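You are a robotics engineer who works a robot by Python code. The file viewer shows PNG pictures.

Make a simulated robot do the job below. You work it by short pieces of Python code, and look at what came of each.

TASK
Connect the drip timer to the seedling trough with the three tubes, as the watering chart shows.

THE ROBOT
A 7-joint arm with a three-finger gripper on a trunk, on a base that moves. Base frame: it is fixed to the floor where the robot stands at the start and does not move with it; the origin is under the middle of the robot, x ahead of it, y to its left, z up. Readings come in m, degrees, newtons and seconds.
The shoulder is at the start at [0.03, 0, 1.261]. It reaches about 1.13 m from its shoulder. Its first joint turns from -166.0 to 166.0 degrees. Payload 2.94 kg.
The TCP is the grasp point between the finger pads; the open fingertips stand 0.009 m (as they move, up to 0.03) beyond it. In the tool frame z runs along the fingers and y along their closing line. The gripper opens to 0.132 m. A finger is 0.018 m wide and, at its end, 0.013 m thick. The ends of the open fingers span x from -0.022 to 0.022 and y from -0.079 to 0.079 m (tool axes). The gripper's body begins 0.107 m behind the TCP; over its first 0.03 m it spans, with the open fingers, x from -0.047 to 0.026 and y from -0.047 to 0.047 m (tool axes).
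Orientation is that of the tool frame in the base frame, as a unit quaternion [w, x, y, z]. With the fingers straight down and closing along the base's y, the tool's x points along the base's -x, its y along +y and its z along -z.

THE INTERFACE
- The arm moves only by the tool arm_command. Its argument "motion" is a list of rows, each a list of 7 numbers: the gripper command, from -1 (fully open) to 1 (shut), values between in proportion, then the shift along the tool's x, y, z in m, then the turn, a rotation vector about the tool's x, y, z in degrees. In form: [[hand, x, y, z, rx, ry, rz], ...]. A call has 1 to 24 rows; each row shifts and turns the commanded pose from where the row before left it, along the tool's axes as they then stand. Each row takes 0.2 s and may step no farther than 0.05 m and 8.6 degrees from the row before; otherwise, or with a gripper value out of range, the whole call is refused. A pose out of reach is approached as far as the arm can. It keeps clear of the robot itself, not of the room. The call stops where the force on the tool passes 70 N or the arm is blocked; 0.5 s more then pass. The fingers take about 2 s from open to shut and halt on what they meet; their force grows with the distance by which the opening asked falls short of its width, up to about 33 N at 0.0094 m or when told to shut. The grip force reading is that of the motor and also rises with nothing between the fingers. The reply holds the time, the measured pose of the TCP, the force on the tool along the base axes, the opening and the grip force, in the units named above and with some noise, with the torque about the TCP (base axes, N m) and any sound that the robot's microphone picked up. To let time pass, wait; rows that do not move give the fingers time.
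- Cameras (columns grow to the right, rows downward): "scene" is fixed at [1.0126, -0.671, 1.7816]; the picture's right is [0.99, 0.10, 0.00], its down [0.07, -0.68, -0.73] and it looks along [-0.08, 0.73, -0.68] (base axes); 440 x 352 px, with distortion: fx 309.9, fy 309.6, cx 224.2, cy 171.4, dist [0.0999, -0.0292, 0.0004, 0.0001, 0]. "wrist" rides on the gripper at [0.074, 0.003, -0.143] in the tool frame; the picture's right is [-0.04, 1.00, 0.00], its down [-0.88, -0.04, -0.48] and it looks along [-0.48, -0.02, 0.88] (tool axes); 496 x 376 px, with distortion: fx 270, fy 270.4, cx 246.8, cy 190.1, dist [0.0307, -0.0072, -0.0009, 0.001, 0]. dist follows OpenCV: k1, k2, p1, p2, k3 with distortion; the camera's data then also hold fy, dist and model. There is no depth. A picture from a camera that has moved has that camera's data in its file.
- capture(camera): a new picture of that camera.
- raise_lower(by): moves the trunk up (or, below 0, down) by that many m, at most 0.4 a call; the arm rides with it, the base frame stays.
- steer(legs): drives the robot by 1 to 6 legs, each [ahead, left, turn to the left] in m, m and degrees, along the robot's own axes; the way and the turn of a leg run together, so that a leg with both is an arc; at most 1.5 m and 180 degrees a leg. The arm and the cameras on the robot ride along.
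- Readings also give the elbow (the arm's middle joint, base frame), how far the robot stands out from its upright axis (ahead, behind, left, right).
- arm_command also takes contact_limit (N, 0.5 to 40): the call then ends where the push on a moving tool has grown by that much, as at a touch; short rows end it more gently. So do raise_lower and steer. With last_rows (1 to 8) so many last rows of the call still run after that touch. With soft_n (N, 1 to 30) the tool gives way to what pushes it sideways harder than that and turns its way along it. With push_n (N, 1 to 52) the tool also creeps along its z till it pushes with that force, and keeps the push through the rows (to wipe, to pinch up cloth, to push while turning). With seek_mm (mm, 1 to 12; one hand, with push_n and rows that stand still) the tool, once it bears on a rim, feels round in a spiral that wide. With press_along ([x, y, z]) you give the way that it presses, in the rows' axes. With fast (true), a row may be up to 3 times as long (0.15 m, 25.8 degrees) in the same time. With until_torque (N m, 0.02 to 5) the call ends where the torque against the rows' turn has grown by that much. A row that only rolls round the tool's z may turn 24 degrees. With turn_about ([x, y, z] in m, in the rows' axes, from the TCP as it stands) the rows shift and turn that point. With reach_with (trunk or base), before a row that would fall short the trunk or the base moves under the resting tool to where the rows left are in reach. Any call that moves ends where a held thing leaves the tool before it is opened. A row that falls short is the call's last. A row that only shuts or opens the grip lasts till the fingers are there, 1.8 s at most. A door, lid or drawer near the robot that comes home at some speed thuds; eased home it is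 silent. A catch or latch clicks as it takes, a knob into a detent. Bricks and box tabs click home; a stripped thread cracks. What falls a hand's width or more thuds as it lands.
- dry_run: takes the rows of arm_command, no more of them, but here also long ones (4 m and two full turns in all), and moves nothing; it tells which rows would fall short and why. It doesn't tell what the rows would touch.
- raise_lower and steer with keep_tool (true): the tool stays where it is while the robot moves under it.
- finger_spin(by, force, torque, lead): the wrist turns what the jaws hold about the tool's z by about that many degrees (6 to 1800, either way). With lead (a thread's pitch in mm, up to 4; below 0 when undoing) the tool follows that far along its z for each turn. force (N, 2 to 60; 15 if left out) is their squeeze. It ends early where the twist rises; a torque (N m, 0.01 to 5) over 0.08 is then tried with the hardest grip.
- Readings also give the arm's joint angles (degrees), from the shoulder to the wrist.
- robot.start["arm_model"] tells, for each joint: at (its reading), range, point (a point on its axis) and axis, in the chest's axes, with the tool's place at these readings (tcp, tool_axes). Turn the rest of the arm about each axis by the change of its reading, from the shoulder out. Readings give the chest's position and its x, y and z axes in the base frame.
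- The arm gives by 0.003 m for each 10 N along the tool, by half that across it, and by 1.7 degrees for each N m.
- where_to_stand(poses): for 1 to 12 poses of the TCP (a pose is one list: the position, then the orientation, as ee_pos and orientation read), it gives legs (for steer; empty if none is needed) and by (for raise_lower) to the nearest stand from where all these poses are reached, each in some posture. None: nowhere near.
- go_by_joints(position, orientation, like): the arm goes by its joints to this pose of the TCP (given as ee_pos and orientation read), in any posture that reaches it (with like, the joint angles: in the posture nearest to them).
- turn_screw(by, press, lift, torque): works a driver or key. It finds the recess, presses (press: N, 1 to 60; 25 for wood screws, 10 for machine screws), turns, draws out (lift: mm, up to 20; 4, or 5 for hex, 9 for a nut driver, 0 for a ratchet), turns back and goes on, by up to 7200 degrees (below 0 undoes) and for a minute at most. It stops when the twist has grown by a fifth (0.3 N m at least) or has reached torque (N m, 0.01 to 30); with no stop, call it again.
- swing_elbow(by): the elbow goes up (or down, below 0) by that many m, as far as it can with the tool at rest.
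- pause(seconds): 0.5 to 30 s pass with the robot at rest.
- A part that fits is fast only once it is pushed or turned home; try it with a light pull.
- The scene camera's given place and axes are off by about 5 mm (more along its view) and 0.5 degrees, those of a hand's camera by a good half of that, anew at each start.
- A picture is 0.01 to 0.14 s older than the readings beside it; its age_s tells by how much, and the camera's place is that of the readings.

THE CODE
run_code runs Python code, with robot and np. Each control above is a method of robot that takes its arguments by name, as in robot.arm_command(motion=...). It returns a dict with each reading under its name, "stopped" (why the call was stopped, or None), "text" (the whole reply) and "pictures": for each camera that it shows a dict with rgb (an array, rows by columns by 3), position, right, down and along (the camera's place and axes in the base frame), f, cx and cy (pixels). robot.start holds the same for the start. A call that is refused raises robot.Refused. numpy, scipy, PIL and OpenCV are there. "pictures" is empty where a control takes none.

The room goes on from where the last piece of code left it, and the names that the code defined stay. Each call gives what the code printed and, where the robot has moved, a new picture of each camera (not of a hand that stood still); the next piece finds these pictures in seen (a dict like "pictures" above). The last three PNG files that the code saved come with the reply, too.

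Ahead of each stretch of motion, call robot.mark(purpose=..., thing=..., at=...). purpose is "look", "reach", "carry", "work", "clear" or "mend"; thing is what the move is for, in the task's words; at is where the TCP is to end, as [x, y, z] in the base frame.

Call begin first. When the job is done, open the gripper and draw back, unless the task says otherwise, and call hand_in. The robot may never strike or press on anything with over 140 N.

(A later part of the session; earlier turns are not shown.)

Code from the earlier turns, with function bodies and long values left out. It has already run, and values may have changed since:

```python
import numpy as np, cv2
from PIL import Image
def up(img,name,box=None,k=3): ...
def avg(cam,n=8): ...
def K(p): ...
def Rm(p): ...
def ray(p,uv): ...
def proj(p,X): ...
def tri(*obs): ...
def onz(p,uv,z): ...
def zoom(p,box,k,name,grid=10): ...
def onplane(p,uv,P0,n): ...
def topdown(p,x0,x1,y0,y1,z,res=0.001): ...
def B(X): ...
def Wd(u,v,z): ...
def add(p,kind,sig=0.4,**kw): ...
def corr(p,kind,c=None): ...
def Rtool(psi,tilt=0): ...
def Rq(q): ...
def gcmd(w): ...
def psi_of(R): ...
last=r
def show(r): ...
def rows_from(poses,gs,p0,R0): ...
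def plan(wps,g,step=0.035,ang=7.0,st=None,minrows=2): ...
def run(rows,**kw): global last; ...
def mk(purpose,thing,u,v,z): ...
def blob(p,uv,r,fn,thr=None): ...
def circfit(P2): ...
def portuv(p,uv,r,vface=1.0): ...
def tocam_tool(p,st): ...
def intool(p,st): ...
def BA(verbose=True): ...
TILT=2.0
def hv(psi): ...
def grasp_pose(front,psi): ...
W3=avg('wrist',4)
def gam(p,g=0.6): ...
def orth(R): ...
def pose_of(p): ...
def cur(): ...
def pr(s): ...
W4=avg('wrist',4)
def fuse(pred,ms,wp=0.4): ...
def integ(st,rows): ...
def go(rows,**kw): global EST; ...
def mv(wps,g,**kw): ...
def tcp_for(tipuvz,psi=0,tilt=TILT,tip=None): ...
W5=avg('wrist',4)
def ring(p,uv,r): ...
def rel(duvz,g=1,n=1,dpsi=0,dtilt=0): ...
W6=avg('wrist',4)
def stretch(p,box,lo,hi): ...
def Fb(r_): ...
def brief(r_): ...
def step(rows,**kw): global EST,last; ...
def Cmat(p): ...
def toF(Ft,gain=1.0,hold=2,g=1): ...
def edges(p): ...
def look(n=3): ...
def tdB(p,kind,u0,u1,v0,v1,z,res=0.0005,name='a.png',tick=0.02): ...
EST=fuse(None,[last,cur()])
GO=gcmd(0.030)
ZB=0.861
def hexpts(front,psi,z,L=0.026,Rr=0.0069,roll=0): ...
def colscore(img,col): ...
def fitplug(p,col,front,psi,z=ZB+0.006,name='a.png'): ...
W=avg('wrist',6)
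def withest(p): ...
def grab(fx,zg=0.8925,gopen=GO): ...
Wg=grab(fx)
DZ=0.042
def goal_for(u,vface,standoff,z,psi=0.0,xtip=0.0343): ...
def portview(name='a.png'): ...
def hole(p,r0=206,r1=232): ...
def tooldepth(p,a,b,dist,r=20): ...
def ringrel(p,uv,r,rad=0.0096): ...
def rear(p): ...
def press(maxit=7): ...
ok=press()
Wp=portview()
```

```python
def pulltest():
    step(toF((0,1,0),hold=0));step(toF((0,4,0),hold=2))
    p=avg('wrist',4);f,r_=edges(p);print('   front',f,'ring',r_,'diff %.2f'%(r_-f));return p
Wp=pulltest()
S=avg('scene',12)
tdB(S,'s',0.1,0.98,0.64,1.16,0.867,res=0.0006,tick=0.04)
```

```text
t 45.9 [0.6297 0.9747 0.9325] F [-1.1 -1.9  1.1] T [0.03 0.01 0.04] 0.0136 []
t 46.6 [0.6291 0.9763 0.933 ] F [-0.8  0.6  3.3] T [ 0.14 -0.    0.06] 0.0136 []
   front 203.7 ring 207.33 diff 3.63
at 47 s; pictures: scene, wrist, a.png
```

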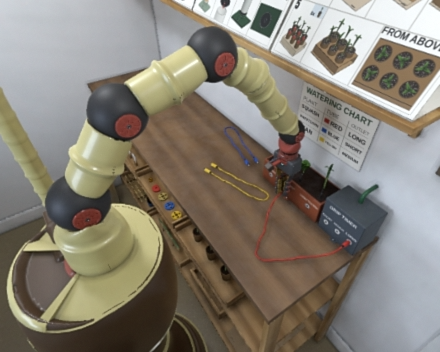

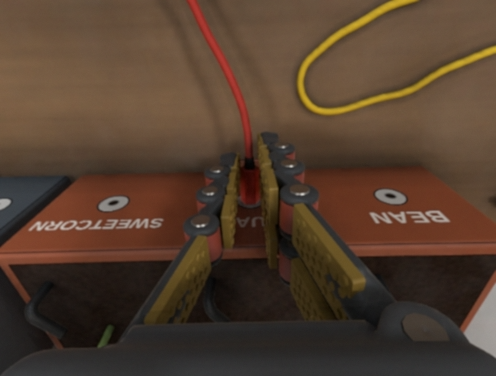

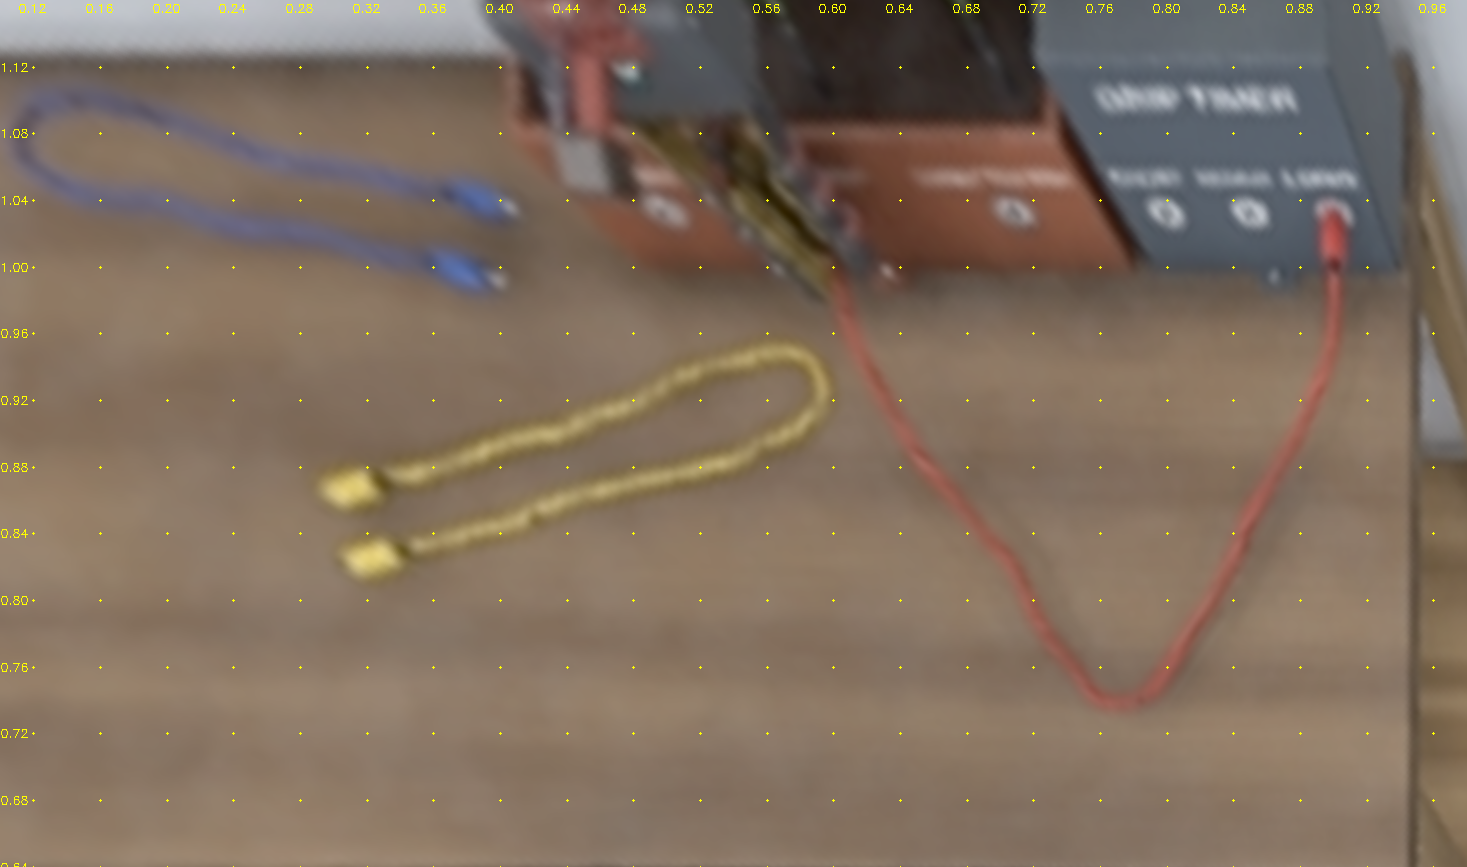

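```python
step(toF((0,5,0),hold=2));p=avg('wrist',4);f,r_=edges(p);print(f,r_,r_-f)
def release(thing,gw=0.026):
    global EST
    EST=fuse(None,[last,cur()]);EST['ee_pos']=EST['ee_pos']-Wd(*(Cmat(EST['ee_pos'])@Fb(last)))
    b=B(EST['ee_pos']);mk('clear',thing,b[0],b[1]-0.012,b[2]+0.03)
    rows=[[gcmd(gw),0,0,0,0,0,0]];r_=run(rows);EST=fuse(EST,[r_,cur()],0.1);pr(EST)
    return B(EST['ee_pos'])
if Fb(last)[1]>2.5 and r_-f<4.3:
    b=release('red tube, second plug')
    gp=grasp_pose((0.295,0.8646),105);print(gp)
    mk('reach','yellow tube, first plug',*gp[:3])
    mv([(b[0],b[1]-0.01,b[2]+0.028,0,TILT),(0.58,0.93,0.975,20,TILT),(0.37,0.88,0.955,92,TILT),(gp[0],gp[1],0.915,gp[3],TILT)],GO,ang=7.5)
    W=avg('wrist',6);pr(pose_of(W));fx=fitplug(withest(W),'y',(0.295,0.8646),105)
```

```text
t 47.3 [0.629  0.9762 0.933 ] F [0.8 3.9 1.5] T [0.06 0.03 0.02] 0.0136 []
203.71 207.36 3.6500000000000057
t 48.3 uvz [0.6278 0.9727 0.9305] psi 0.2 z [-0.004   0.0356 -0.9994] F [-0.8 -0.6  0.6] T [ 0.01  0.02 -0.03] open 0.0259 grip 0.0 stopped None
    mean force: [1.47, 0.82, 0.34] | joint angles: [1.3, 35.6, 27.1, 80.4, 0.6, 34.5, -2.5] | joints allow a turn about the tool's z of: [170.0, -170.0]
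TCP [0.6285 0.973  0.9311] psi 0.23 z [-0.0041  0.0351 -0.9994]
(np.float64(0.321360055106362), np.float64(0.8716631554781896), 0.8925, 105, 2.0)
t 52.1 uvz [0.3201 0.8695 0.9142] psi 105.1 z [-0.0256 -0.0044 -0.9997] F [-0.6 -0.3  0.9] T [ 0.   -0.03 -0.07] open 0.03 grip 0.0 stopped None
    joint angles: [-28.0, 33.6, 30.1, 82.7, 2.7, 32.8, -79.9] | joints allow a turn about the tool's z of: [250.0, -90.0]
TCP [0.3209 0.8701 0.9149] psi 105.02 z [-0.0272 -0.0066 -0.9996]
TCP [0.3212 0.8694 0.9154] psi 104.99 z [-0.0233 -0.0067 -0.9997]
plug front [  0.2981   0.8663 104.521 ]
at 52 s; pictures: scene, wrist, a.png
```

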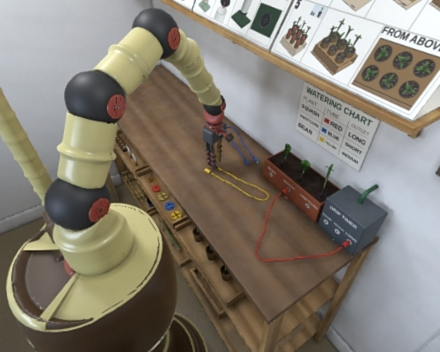

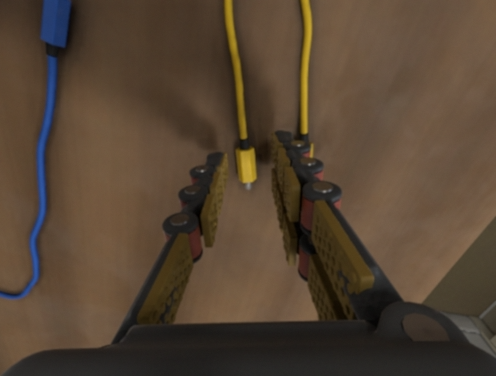

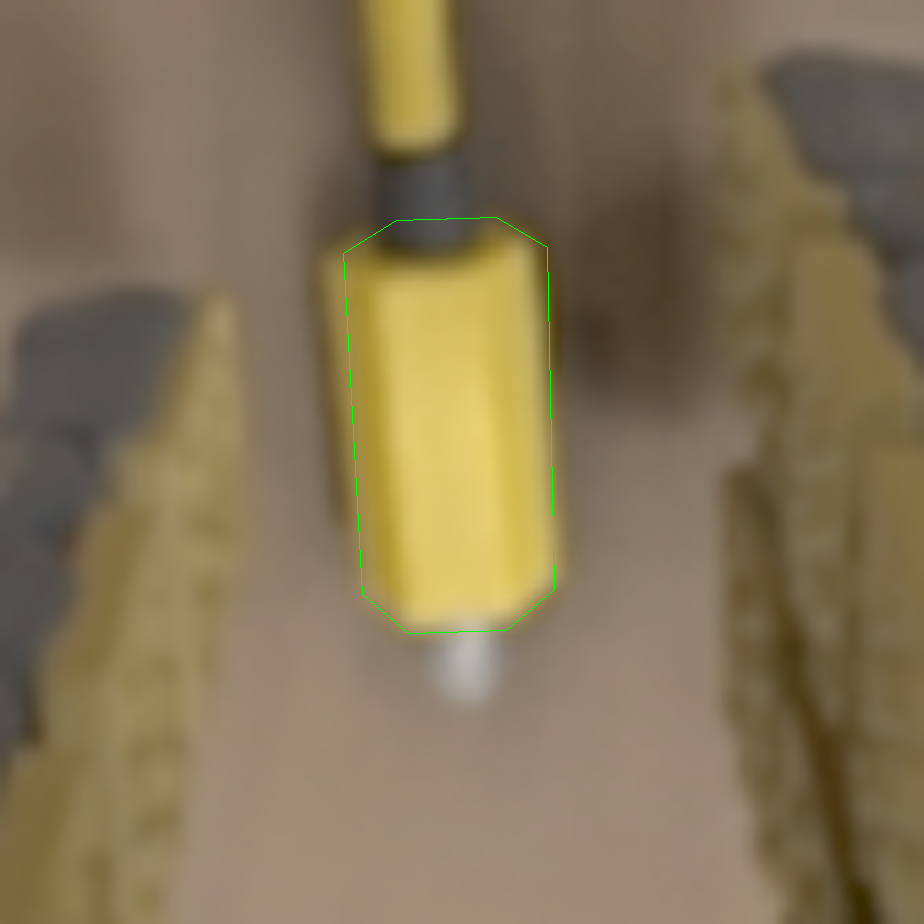

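```python
fx[2]=107.6
Wg=grab(fx,zg=0.8922)
```

```text
t 54.2 uvz [0.324  0.8746 0.8917] psi 107.3 z [-0.0411 -0.0103 -0.9991] F [ 0.3  0.3 -0.9] T [0.03 0.02 0.02] open 0.0137 grip 32.7 stopped None
    mean force: [0.05, 0.02, 0.25] | joint angles: [-27.1, 36.0, 30.7, 81.2, 4.5, 31.3, -84.7] | joints allow a turn about the tool's z of: [250.0, -80.0]
TCP [0.3243 0.8749 0.8923] psi 107.40 z [-0.0379 -0.0098 -0.9992]
(203.49, 209.41)
at 54 s; pictures: scene, wrist, a.png
```

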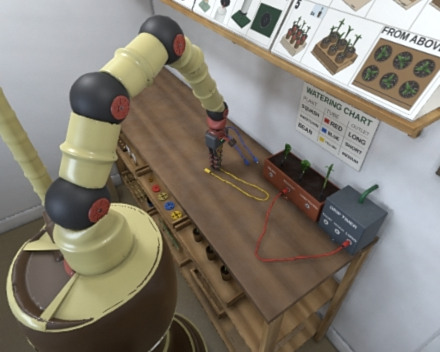

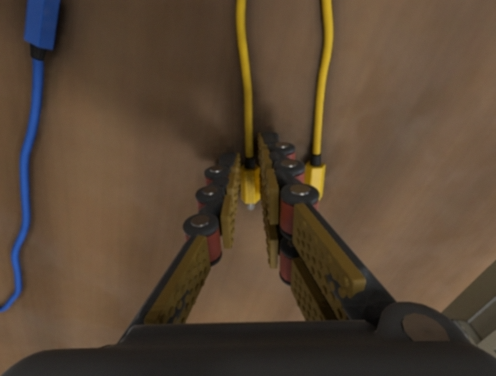

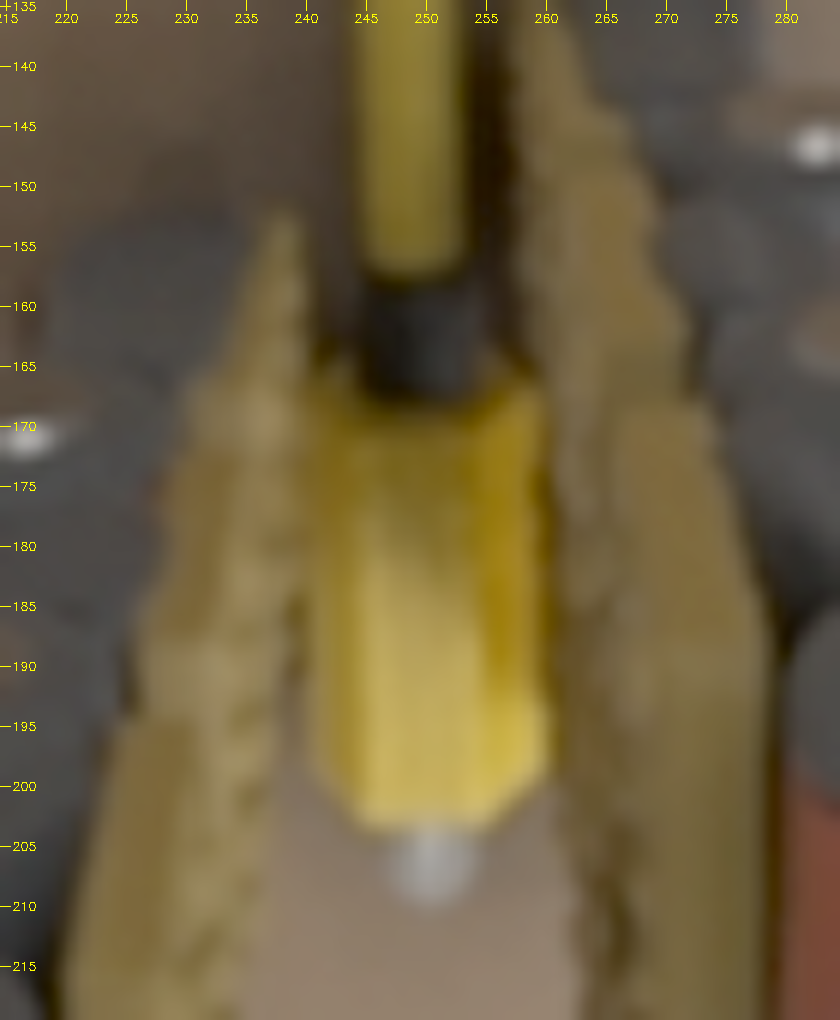

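```python
zgrasp=EST['ee_pos'][2]
goal=goal_for(0.864,0.9995,0.008,zgrasp+DZ,psi=0.0);print(goal)
mk('carry','yellow tube, first plug, to the MEDIUM outlet',goal[0],goal[1]+0.017,goal[2])
rows=plan([(0.332,0.882,0.925,104,TILT),(0.41,0.922,0.975,72,TILT),(0.56,0.925,0.985,35,TILT),(0.73,0.905,0.975,8,TILT),(0.85,0.915,0.945,0,TILT),goal],1,st=EST,step=0.033,ang=7.3)
print(len(rows),robot.dry_run(motion=rows[:24])['text'])
go(rows)
Wp=portview();print(hole(Wp),edges(Wp),rear(Wp))
```

```text
(0.864, 0.9563, np.float64(0.9342550140914219), 0.0, 2.0)
23 every row is in reach
t 59.9 uvz [0.8625 0.9561 0.9329] psi 0.1 z [ 0.0054  0.0321 -0.9995] F [ 0.3 -0.4 -0.5] T [-0.02  0.03  0.01] open 0.0137 grip 32.6 stopped None
    joint angles: [21.6, 38.9, 26.4, 73.8, 0.9, 38.6, -23.1] | joints allow a turn about the tool's z of: [190.0, -140.0]
TCP [0.8629 0.9567 0.9336] psi 0.13 z [ 0.0032  0.0328 -0.9995]
(np.float64(248.96313553072162), np.float64(217.34673488914274)) (202.79, 215.44) 168.02
at 60 s; pictures: scene, wrist, a.png
```

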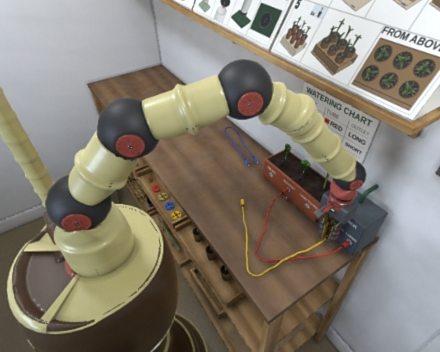

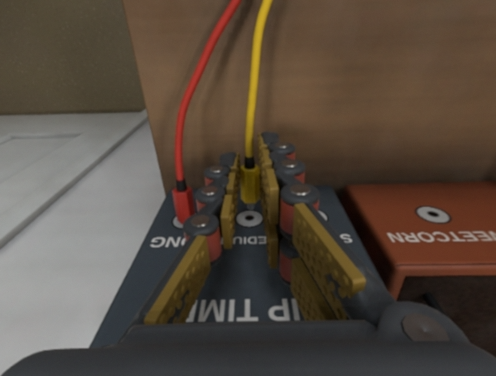

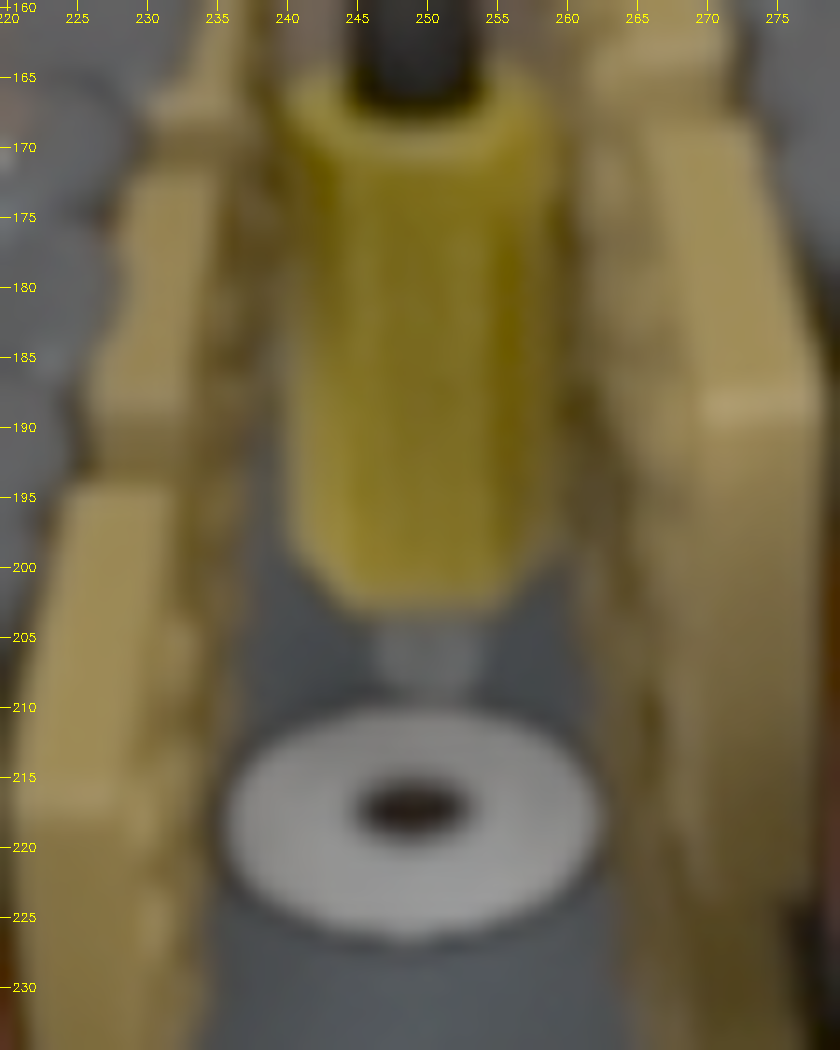

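```python
print('W5',ringrel(W5,(251.5,237.5),17,0.00988),ringrel(W5,(375,236),19,0.00988),'W6',ringrel(W6,(382,208),19,0.00988))
print('now',ringrel(Wp,(249,218),16,0.00988))
print(tooldepth(Wp,(249,218),(433,214),0.135,17))
S=avg('scene',12)
tdB(S,'s',0.3,0.98,0.6,1.06,0.867,res=0.0005,tick=0.04,name='b.png')
```

```text
W5 [-0.0001  0.0628 -0.024 ] [-0.097   0.0645 -0.0256] W6 [-0.0978  0.0394 -0.0278]
now [ 0.0016  0.0453 -0.0263]
(0.025640940532647316, array([ 0.0015,  0.0448, -0.0256]), array([-0.1335,  0.0449, -0.0256]))
at 60 s; pictures: b.png
```

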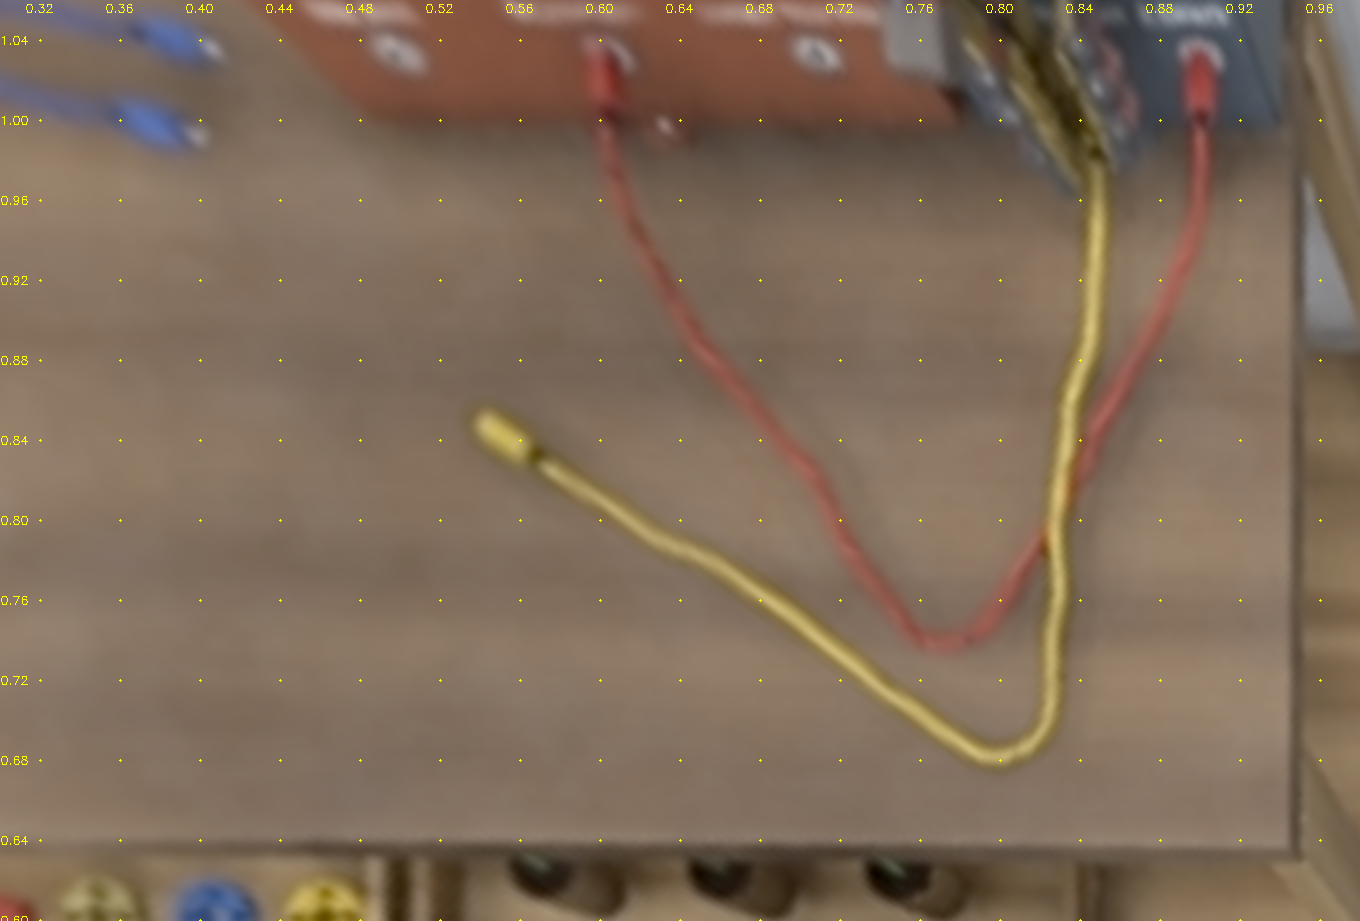

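```python
mk('work','yellow tube, first plug, into the MEDIUM outlet',0.864,0.974,0.933)
go(rel((0.0008,0.0035,-0.0004))+rel((0,0.012,0),n=4),contact_limit=4)
Wp=portview('b.png');f,r_=edges(Wp);print(f,r_,r_-f)
def press(maxit=7,home=5.3):
    p=avg('wrist',2);f0,r0=edges(p);b0=rear(p);tgt=12
    for i in range(maxit):
        step(toF((0,-tgt,1.0 if i<2 else 0),hold=0));p=avg('wrist',3);f,r_=edges(p);b=rear(p);push=-Fb(last)[1]
        print('   front',f,'rear',b,'diff %.2f'%(r_-f))
        if abs((f-b)-(f0-b0))>2.4 or b<b0-2.5: print('plug shifts');return False
        if r_-f<home and push>13.5: return True
        if push>18: print('high force');return False
        tgt=18 if r_-f<home else min(20,max(16,push+6))
    return False
if last['stopped'] and r_-f<12.3:
    ok=press();print(ok)
Wp=portview()
```

```text
t 61.2 uvz [0.8644 0.9641 0.9345] psi 0.3 z [ 0.0023  0.0354 -0.9994] F [-1.2 -0.   1.2] T [0.09 0.06 0.05] open 0.0137 grip 32.8 stopped stopped in row 4: the force on the tool changed by as much as was asked; the commanded pose now lies on the row's line, as far along as the tool got
    joint angles: [21.5, 39.8, 25.9, 72.7, 1.1, 39.3, -23.3] | joints allow a turn about the tool's z of: [190.0, -140.0] | stopped in row 4: the force on the tool changed by as much as was asked; the commanded pose now lies on the row's line, as far along as the tool got
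TCP [0.864  0.9642 0.9337] psi 0.28 z [ 0.0031  0.0358 -0.9994]
203.25 216.83 13.580000000000013
at 61 s; pictures: scene, wrist, b.png, a.png
```

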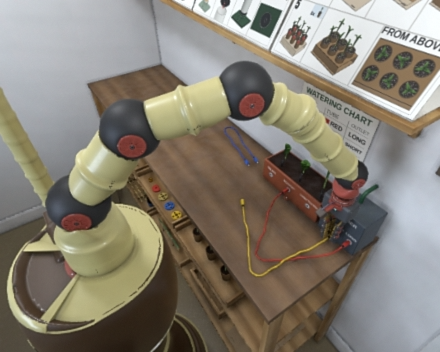

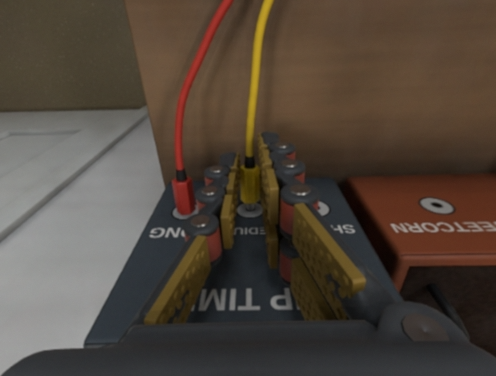

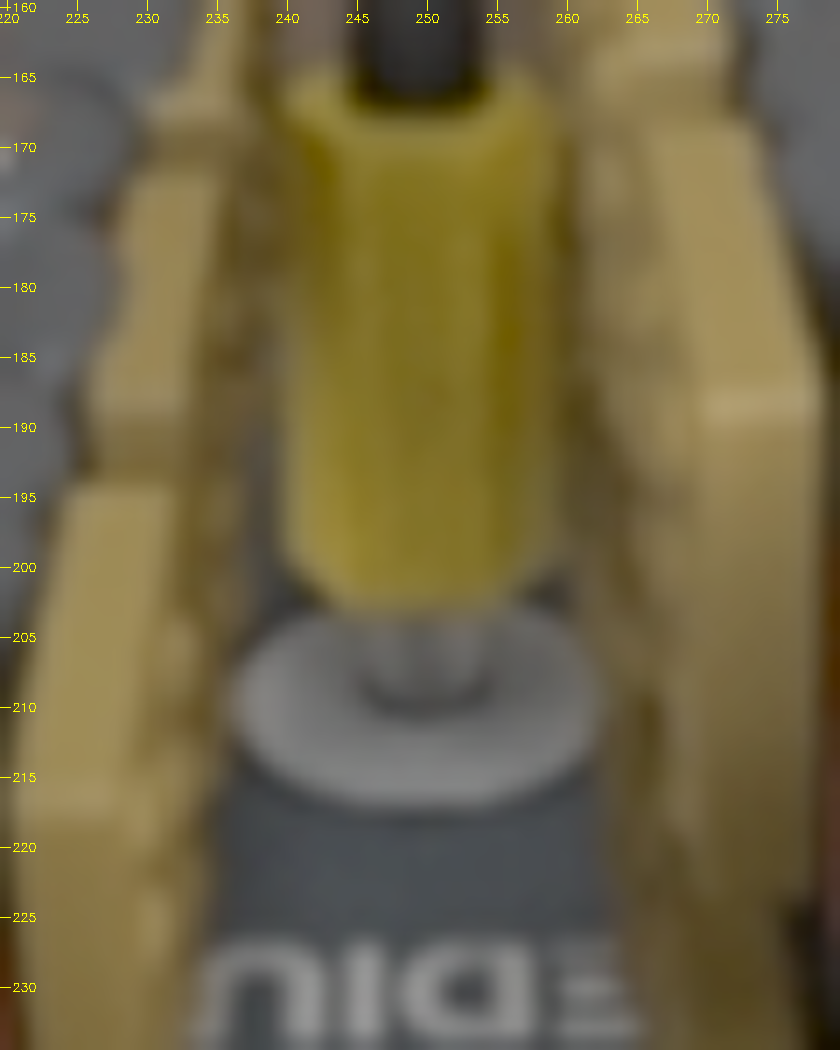

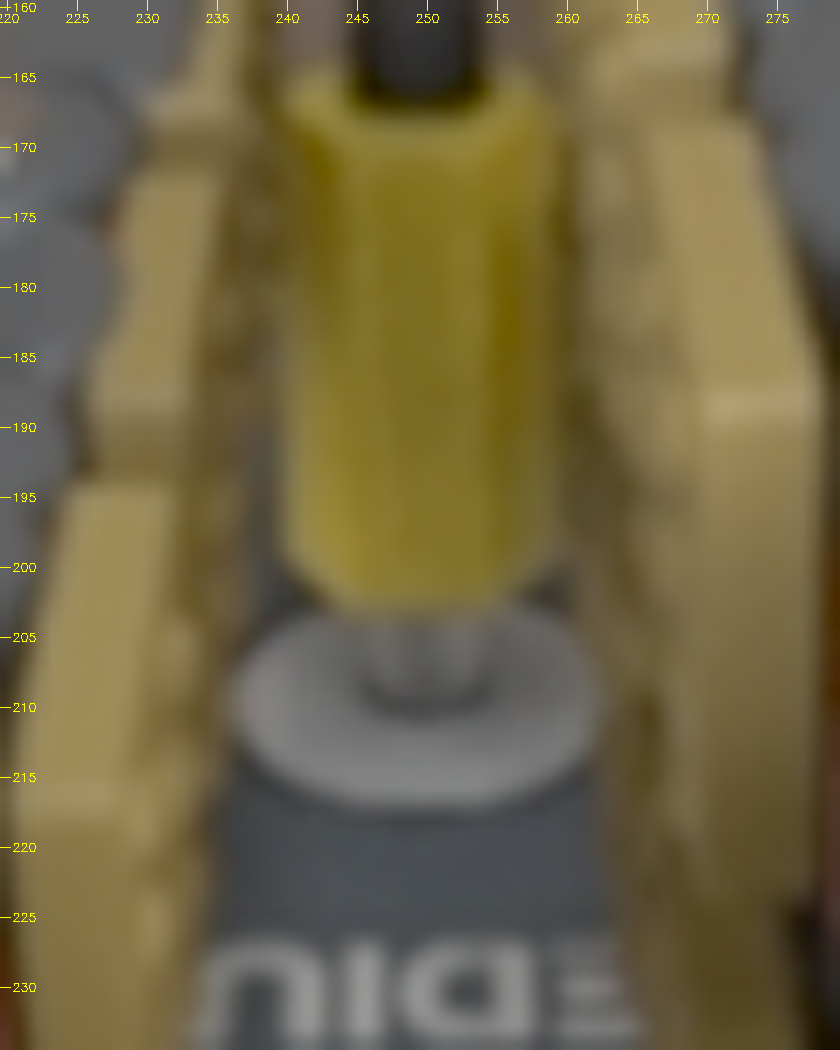

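```python
def stepF(Ft,extra=(0,0,0)):
    d=-Cmat(EST['ee_pos'])@(np.array(Ft)-Fb(last))+np.array(extra)
    step(rel(tuple(d)));p=avg('wrist',3);f,r_=edges(p);print('   front',f,'rear',rear(p),'diff %.2f'%(r_-f));return p
print(rear(Wp))
p=stepF((0,-6,-1.5),(0,0.001,0.0003))
Wp=portview()
```

```text
167.59
t 61.9 [0.8637 0.965  0.9352] F [-1.5 -3.  -2.6] T [-0.12  0.05  0.03] 0.0137 []
   front 203.23 rear 167.52 diff 12.22
at 62 s; pictures: scene, wrist, a.png
```

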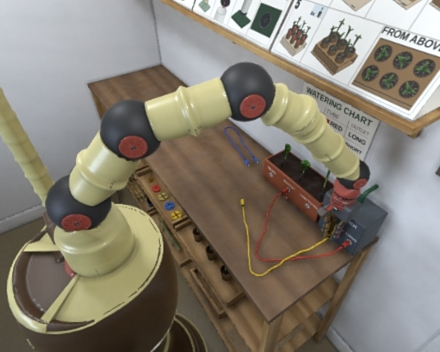

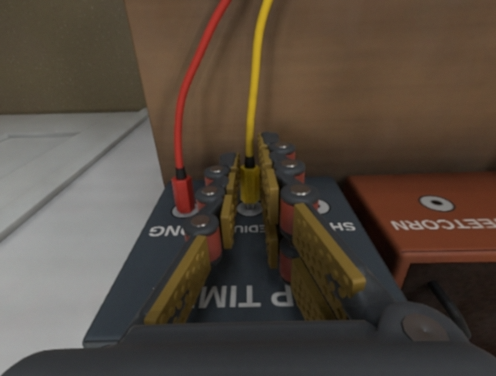

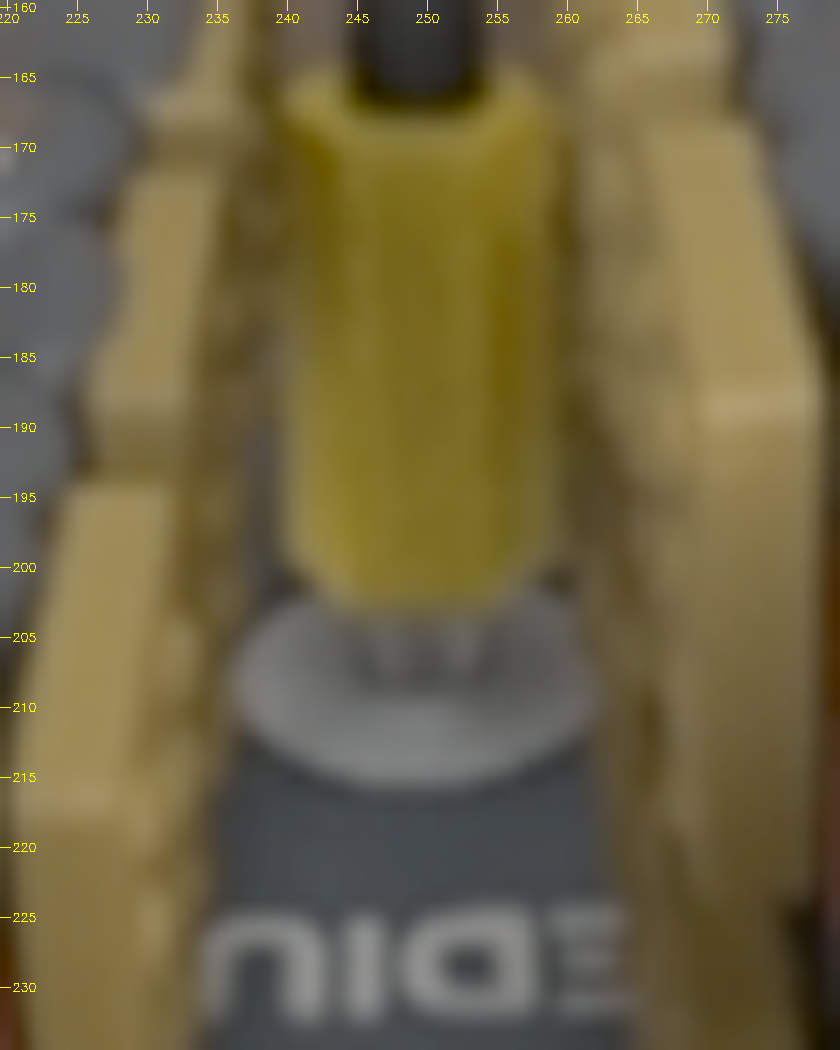

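```python
p=stepF((0,-10,-3),(0,0.0008,0.0002))
f,r_=edges(p)
if r_-f<11.6 and rear(p)>166.5:
    p=stepF((0,-14,-2),(0,0.0005,0))
Wp=portview()
```

```text
t 62.4 [0.8644 0.9679 0.9341] F [ 1.6 -8.6 -2.7] T [-0.22 -0.05 -0.05] 0.0137 []
   front 203.38 rear 167.5 diff 9.90
t 62.9 [0.8642 0.9676 0.9348] F [-0.8 -9.2 -2.6] T [-0.37 -0.   -0.01] 0.0137 []
   front 203.41 rear 167.49 diff 8.71
at 63 s; pictures: scene, wrist, a.png
```

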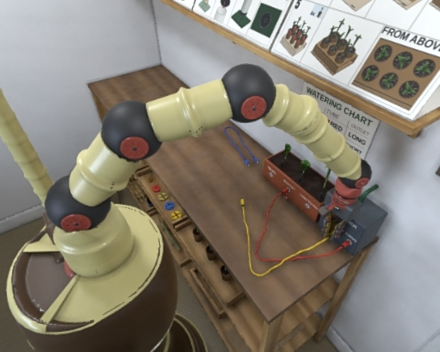

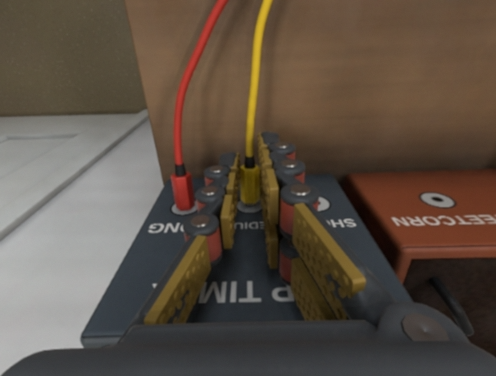

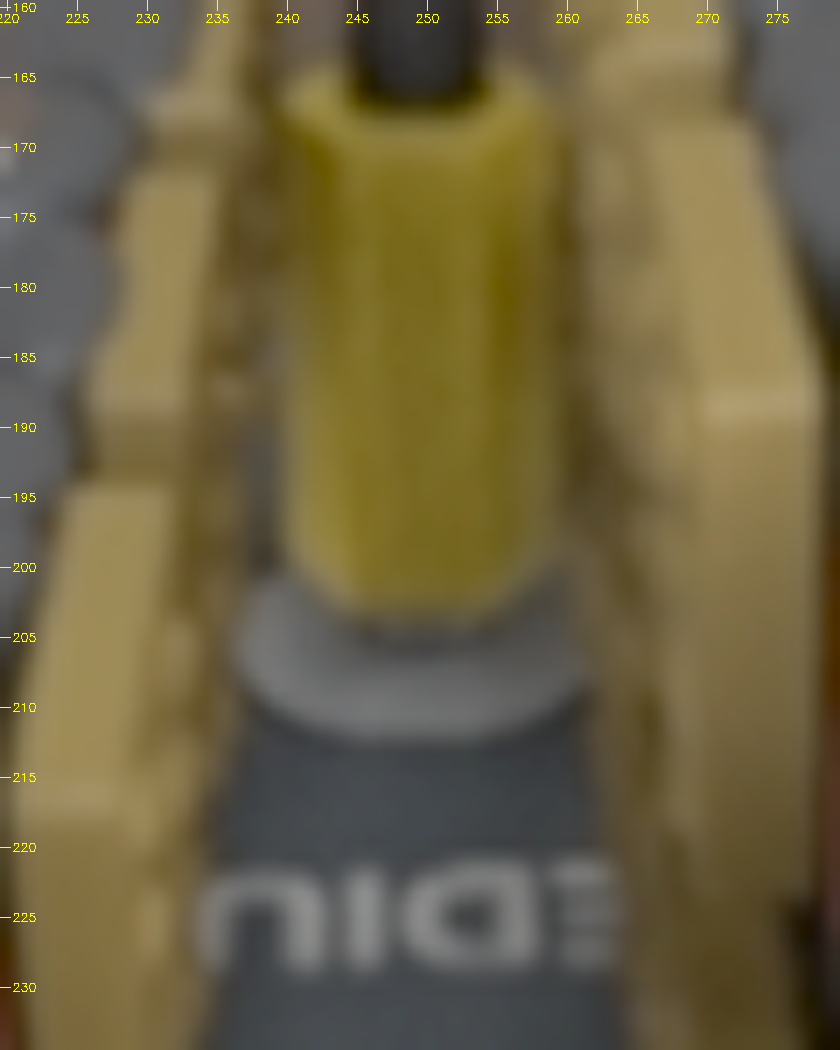

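```python
def finish(home=5.3,maxit=5,fz=-1.5,b0=None):
    p=avg('wrist',3);f,r_=edges(p);b0=b0 or rear(p)
    for i in range(maxit):
        push=-Fb(last)[1];seated=r_-f<home
        if seated and push>13.5: return True
        if push>19: print('high force');return False
        p=stepF((0,-(18 if seated else min(21,max(16,push+6))),0 if seated else fz));f,r_=edges(p)
        if rear(p)<b0-2.5: print('plug shifts');return False
    return r_-f<home and -Fb(last)[1]>13.5
def pulltest():
    r0=edges(avg('wrist',3))[1]
    step(toF((0,3,0),hold=0));step(toF((0,5.5,0),hold=2))
    p=avg('wrist',4);f,r_=edges(p);print('   front',f,'ring',r_,'was',r0,'diff %.2f'%(r_-f));return Fb(last)[1]>2.5 and r_-r0<0.9
ok=finish();print(ok);Wp=portview('b.png')
if ok: print(pulltest())
Wp=portview()
S=avg('scene',12)
tdB(S,'s',0.48,0.62,0.78,0.9,0.867,res=0.00015,name='c.png')
```

```text
t 63.5 [0.8634 0.9736 0.9353] F [-1.3 -8.3 -2.9] T [-0.34  0.02  0.04] 0.0137 []
   front 202.34 rear 167.68 diff 3.95
t 63.9 [0.8635 0.9739 0.9356] F [ -1.2 -15.8  -4.5] T [-0.5   0.    0.07] 0.0137 []
   front 202.35 rear 167.69 diff 3.53
True
t 64.3 [0.8635 0.9729 0.9336] F [ 1.3 -0.3  2.5] T [ 0.07 -0.06  0.  ] 0.0137 []
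t 65.0 [0.8635 0.9728 0.9335] F [0.1 5.8 0.5] T [ 0.1  -0.07 -0.01] 0.0137 []
   front 202.47 ring 206.71 was 205.88 diff 4.24
True
at 65 s; pictures: scene, wrist, b.png, a.png, c.png
```

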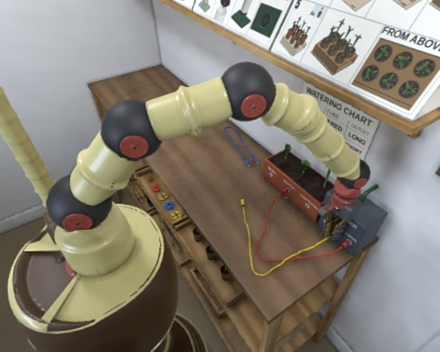

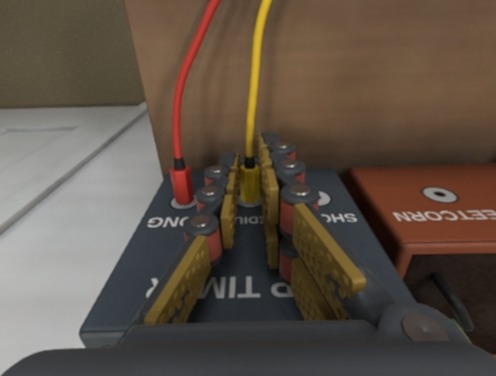

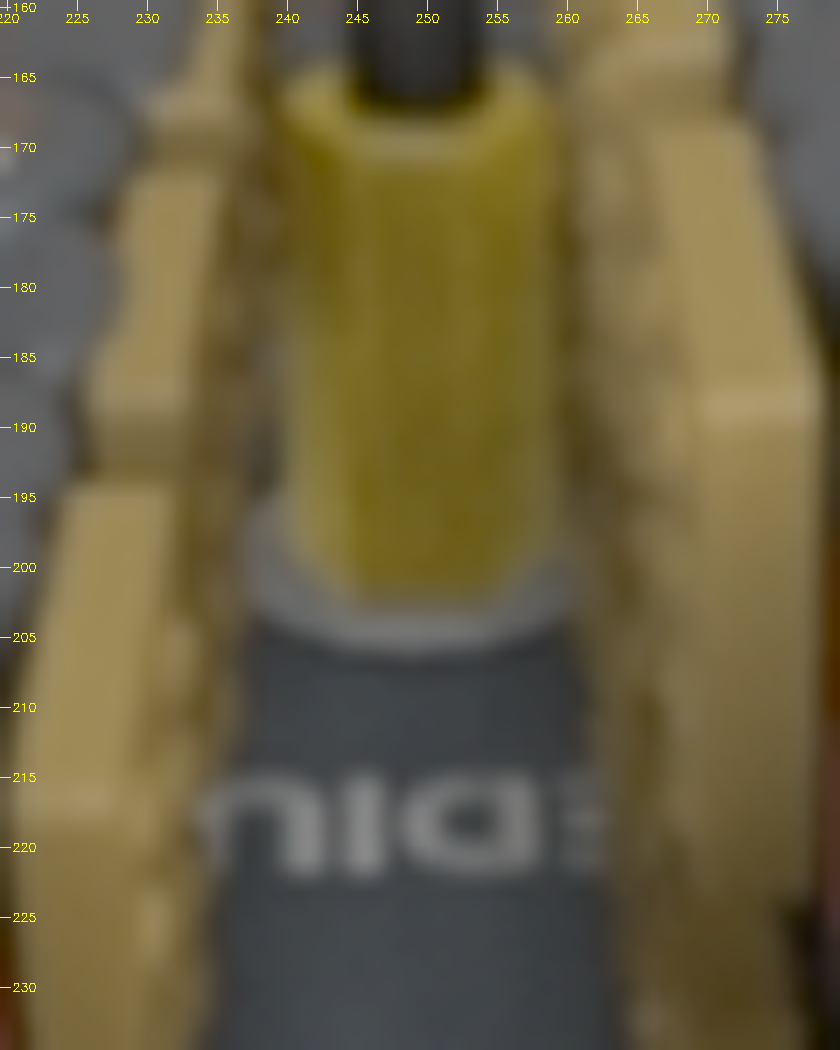

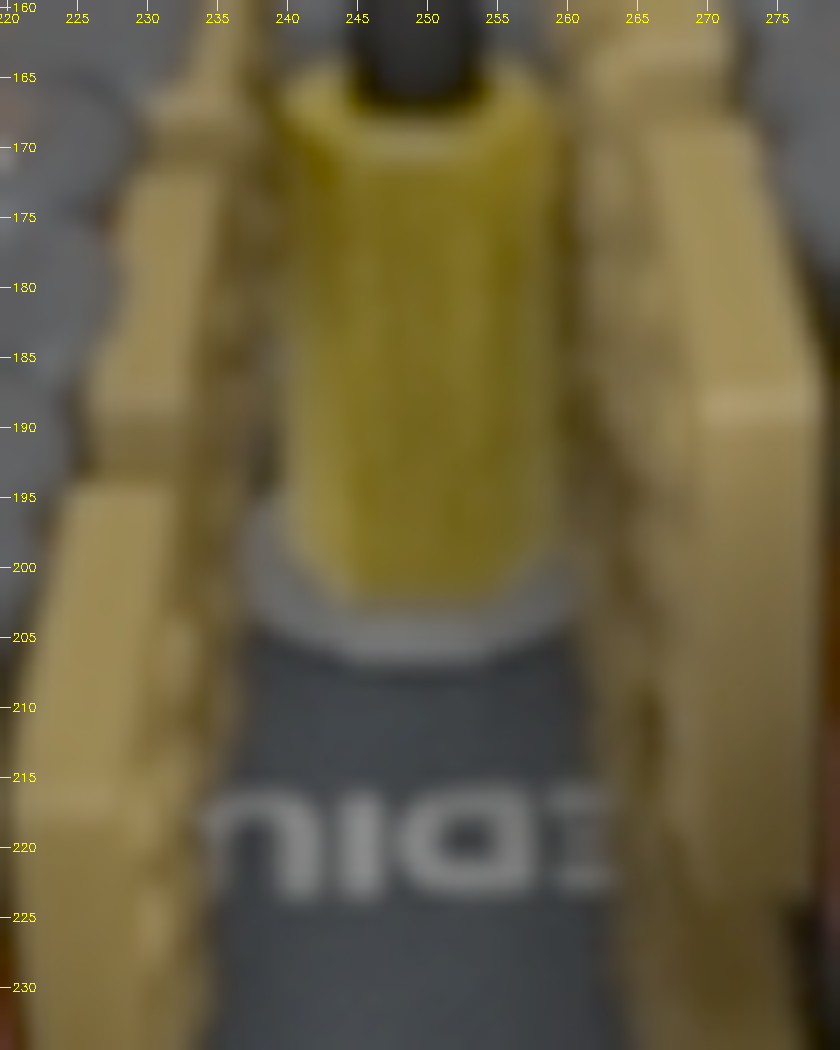

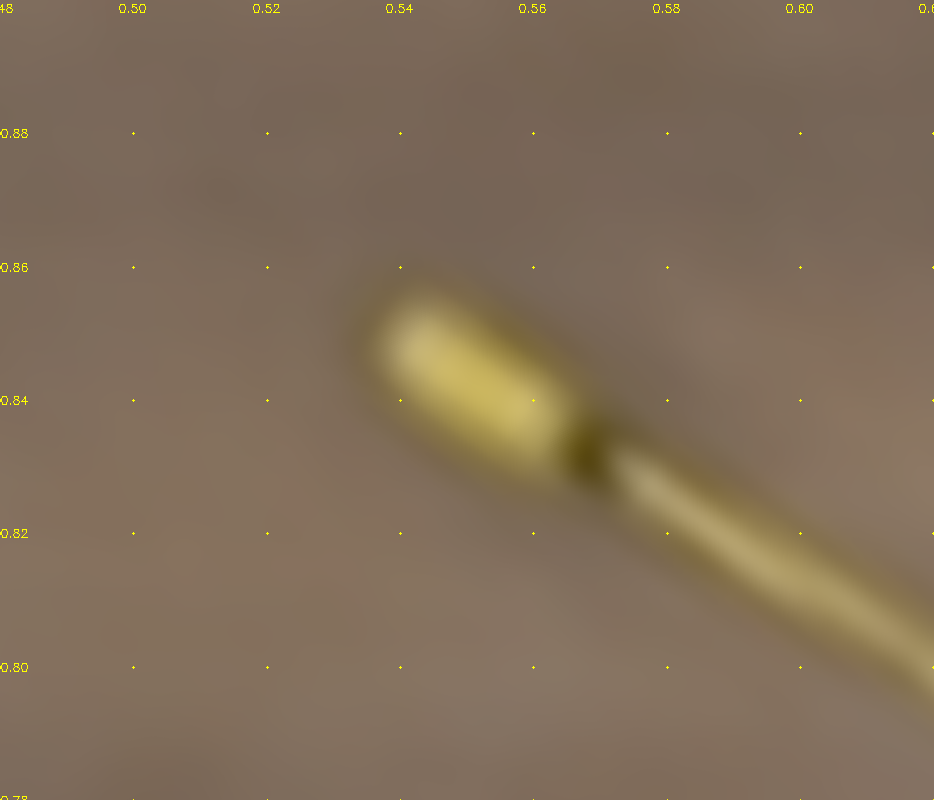

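```python
b=release('yellow tube, first plug',0.024)
Wr=avg('wrist',10);zoom(gam(Wr),(160,145,280,225),12,'b.png',5)
gp=grasp_pose((0.5425,0.8486),57);print(gp)
mk('reach','yellow tube, second plug',*gp[:3])
mv([(b[0],b[1]-0.01,b[2]+0.028,0,TILT),(0.81,0.925,0.972,10,TILT),(0.615,0.85,0.955,49,TILT),(gp[0],gp[1],0.915,gp[3],TILT)],lambda s: gcmd(0.024) if s<0.2 else GO)
def fitplug(p,col,front,psi,z=ZB+0.006,name='a.png'):
    w=corr(p,'w');uv=proj(w,hexpts(front,psi,z));c=uv.mean(0).round().astype(int);r_=42;k=4
    x0,y0=max(0,c[0]-r_),max(0,c[1]-r_);img=p['rgb'][y0:c[1]+r_,x0:c[0]+r_]
    a=img.astype(float);raw={'r':a[...,0]-a[...,1],'y':a[...,1]-a[...,2],'b':a[...,2]-a[...,0]}[col]
    sc=cv2.resize((raw/np.sqrt(a.sum(2)+20)).astype(np.float32),None,fx=k,fy=k,interpolation=cv2.INTER_CUBIC)
    def mask(x):
        q=(proj(w,hexpts(x[:2],x[2],z))-[x0,y0]+.5)*k-.5;m=np.zeros(sc.shape,np.uint8)
        cv2.fillConvexPoly(m,cv2.convexHull((q*16).round().astype(np.int32)),255,cv2.LINE_AA,4);return m/255.
    bg=np.percentile(sc,30);fg=np.percentile(sc,97);T=np.clip((sc-bg)/(fg-bg),0,1.0)-0.5
    x=np.array([front[0],front[1],psi]);cost=lambda x:-(mask(x)*T).sum()
    for st_,n,dp in((.002,4,(0,)),(.0007,2,(-8,-4,0,4,8)),(.0003,2,(-3,-2,-1,0,1,2,3)),(.00015,1,(-1,-.5,0,.5,1))):
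        cands=[]
        for d in dp:
            cen=x[:2]-hv(x[2])*.013;fr=cen+hv(x[2]+d)*.013
            cands+=[np.array([fr[0]+i*st_,fr[1]+j*st_,x[2]+d]) for i in range(-n,n+1) for j in range(-n,n+1)]
        x=min(cands,key=cost)
    K_=11;im=cv2.resize(gam(dict(rgb=img))['rgb'],None,fx=K_,fy=K_,interpolation=cv2.INTER_CUBIC).copy()
    q=(proj(w,hexpts(x[:2],x[2],z))-[x0,y0]+.5)*K_-.5;cv2.polylines(im,[cv2.convexHull(q.round().astype(np.int32))],True,(0,255,0),1)
    Image.fromarray(im).save(name);print('plug front',x);return x
W=avg('wrist',6);pr(pose_of(W));fx=fitplug(withest(W),'y',(0.5425,0.8486),57)
```

```text
t 66.8 uvz [0.8639 0.9731 0.9334] psi 0.3 z [ 0.0006  0.0424 -0.9991] F [ 0.1 -0.9  0.1] T [-0.02 -0.02 -0.02] open 0.0233 grip 0.0 stopped None
    mean force: [0.21, 0.12, -0.05] | joint angles: [21.4, 40.7, 25.4, 71.5, 1.6, 39.9, -23.4] | joints allow a turn about the tool's z of: [190.0, -150.0]
TCP [0.8645 0.973  0.9343] psi 0.27 z [-0.0001  0.0421 -0.9991]
(np.float64(0.5653872671021318), np.float64(0.833736834956336), 0.8925, 57, 2.0)
t 70.3 uvz [0.5621 0.8306 0.9151] psi 56.7 z [-0.0283  0.0142 -0.9995] F [-0.2 -0.5  0.3] T [ 0.04 -0.03 -0.04] open 0.0298 grip 0.1 stopped None
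    joint angles: [-4.9, 20.8, 38.4, 97.2, 4.2, 22.4, -56.3] | joints allow a turn about the tool's z of: [230.0, -110.0]
TCP [0.5638 0.8319 0.9154] psi 56.78 z [-0.0277  0.0157 -0.9995]
TCP [0.5642 0.8317 0.9159] psi 56.66 z [-0.0258  0.0144 -0.9996]
plug front [ 0.5429  0.849  61.    ]
at 70 s; pictures: scene, wrist, b.png, a.png
```

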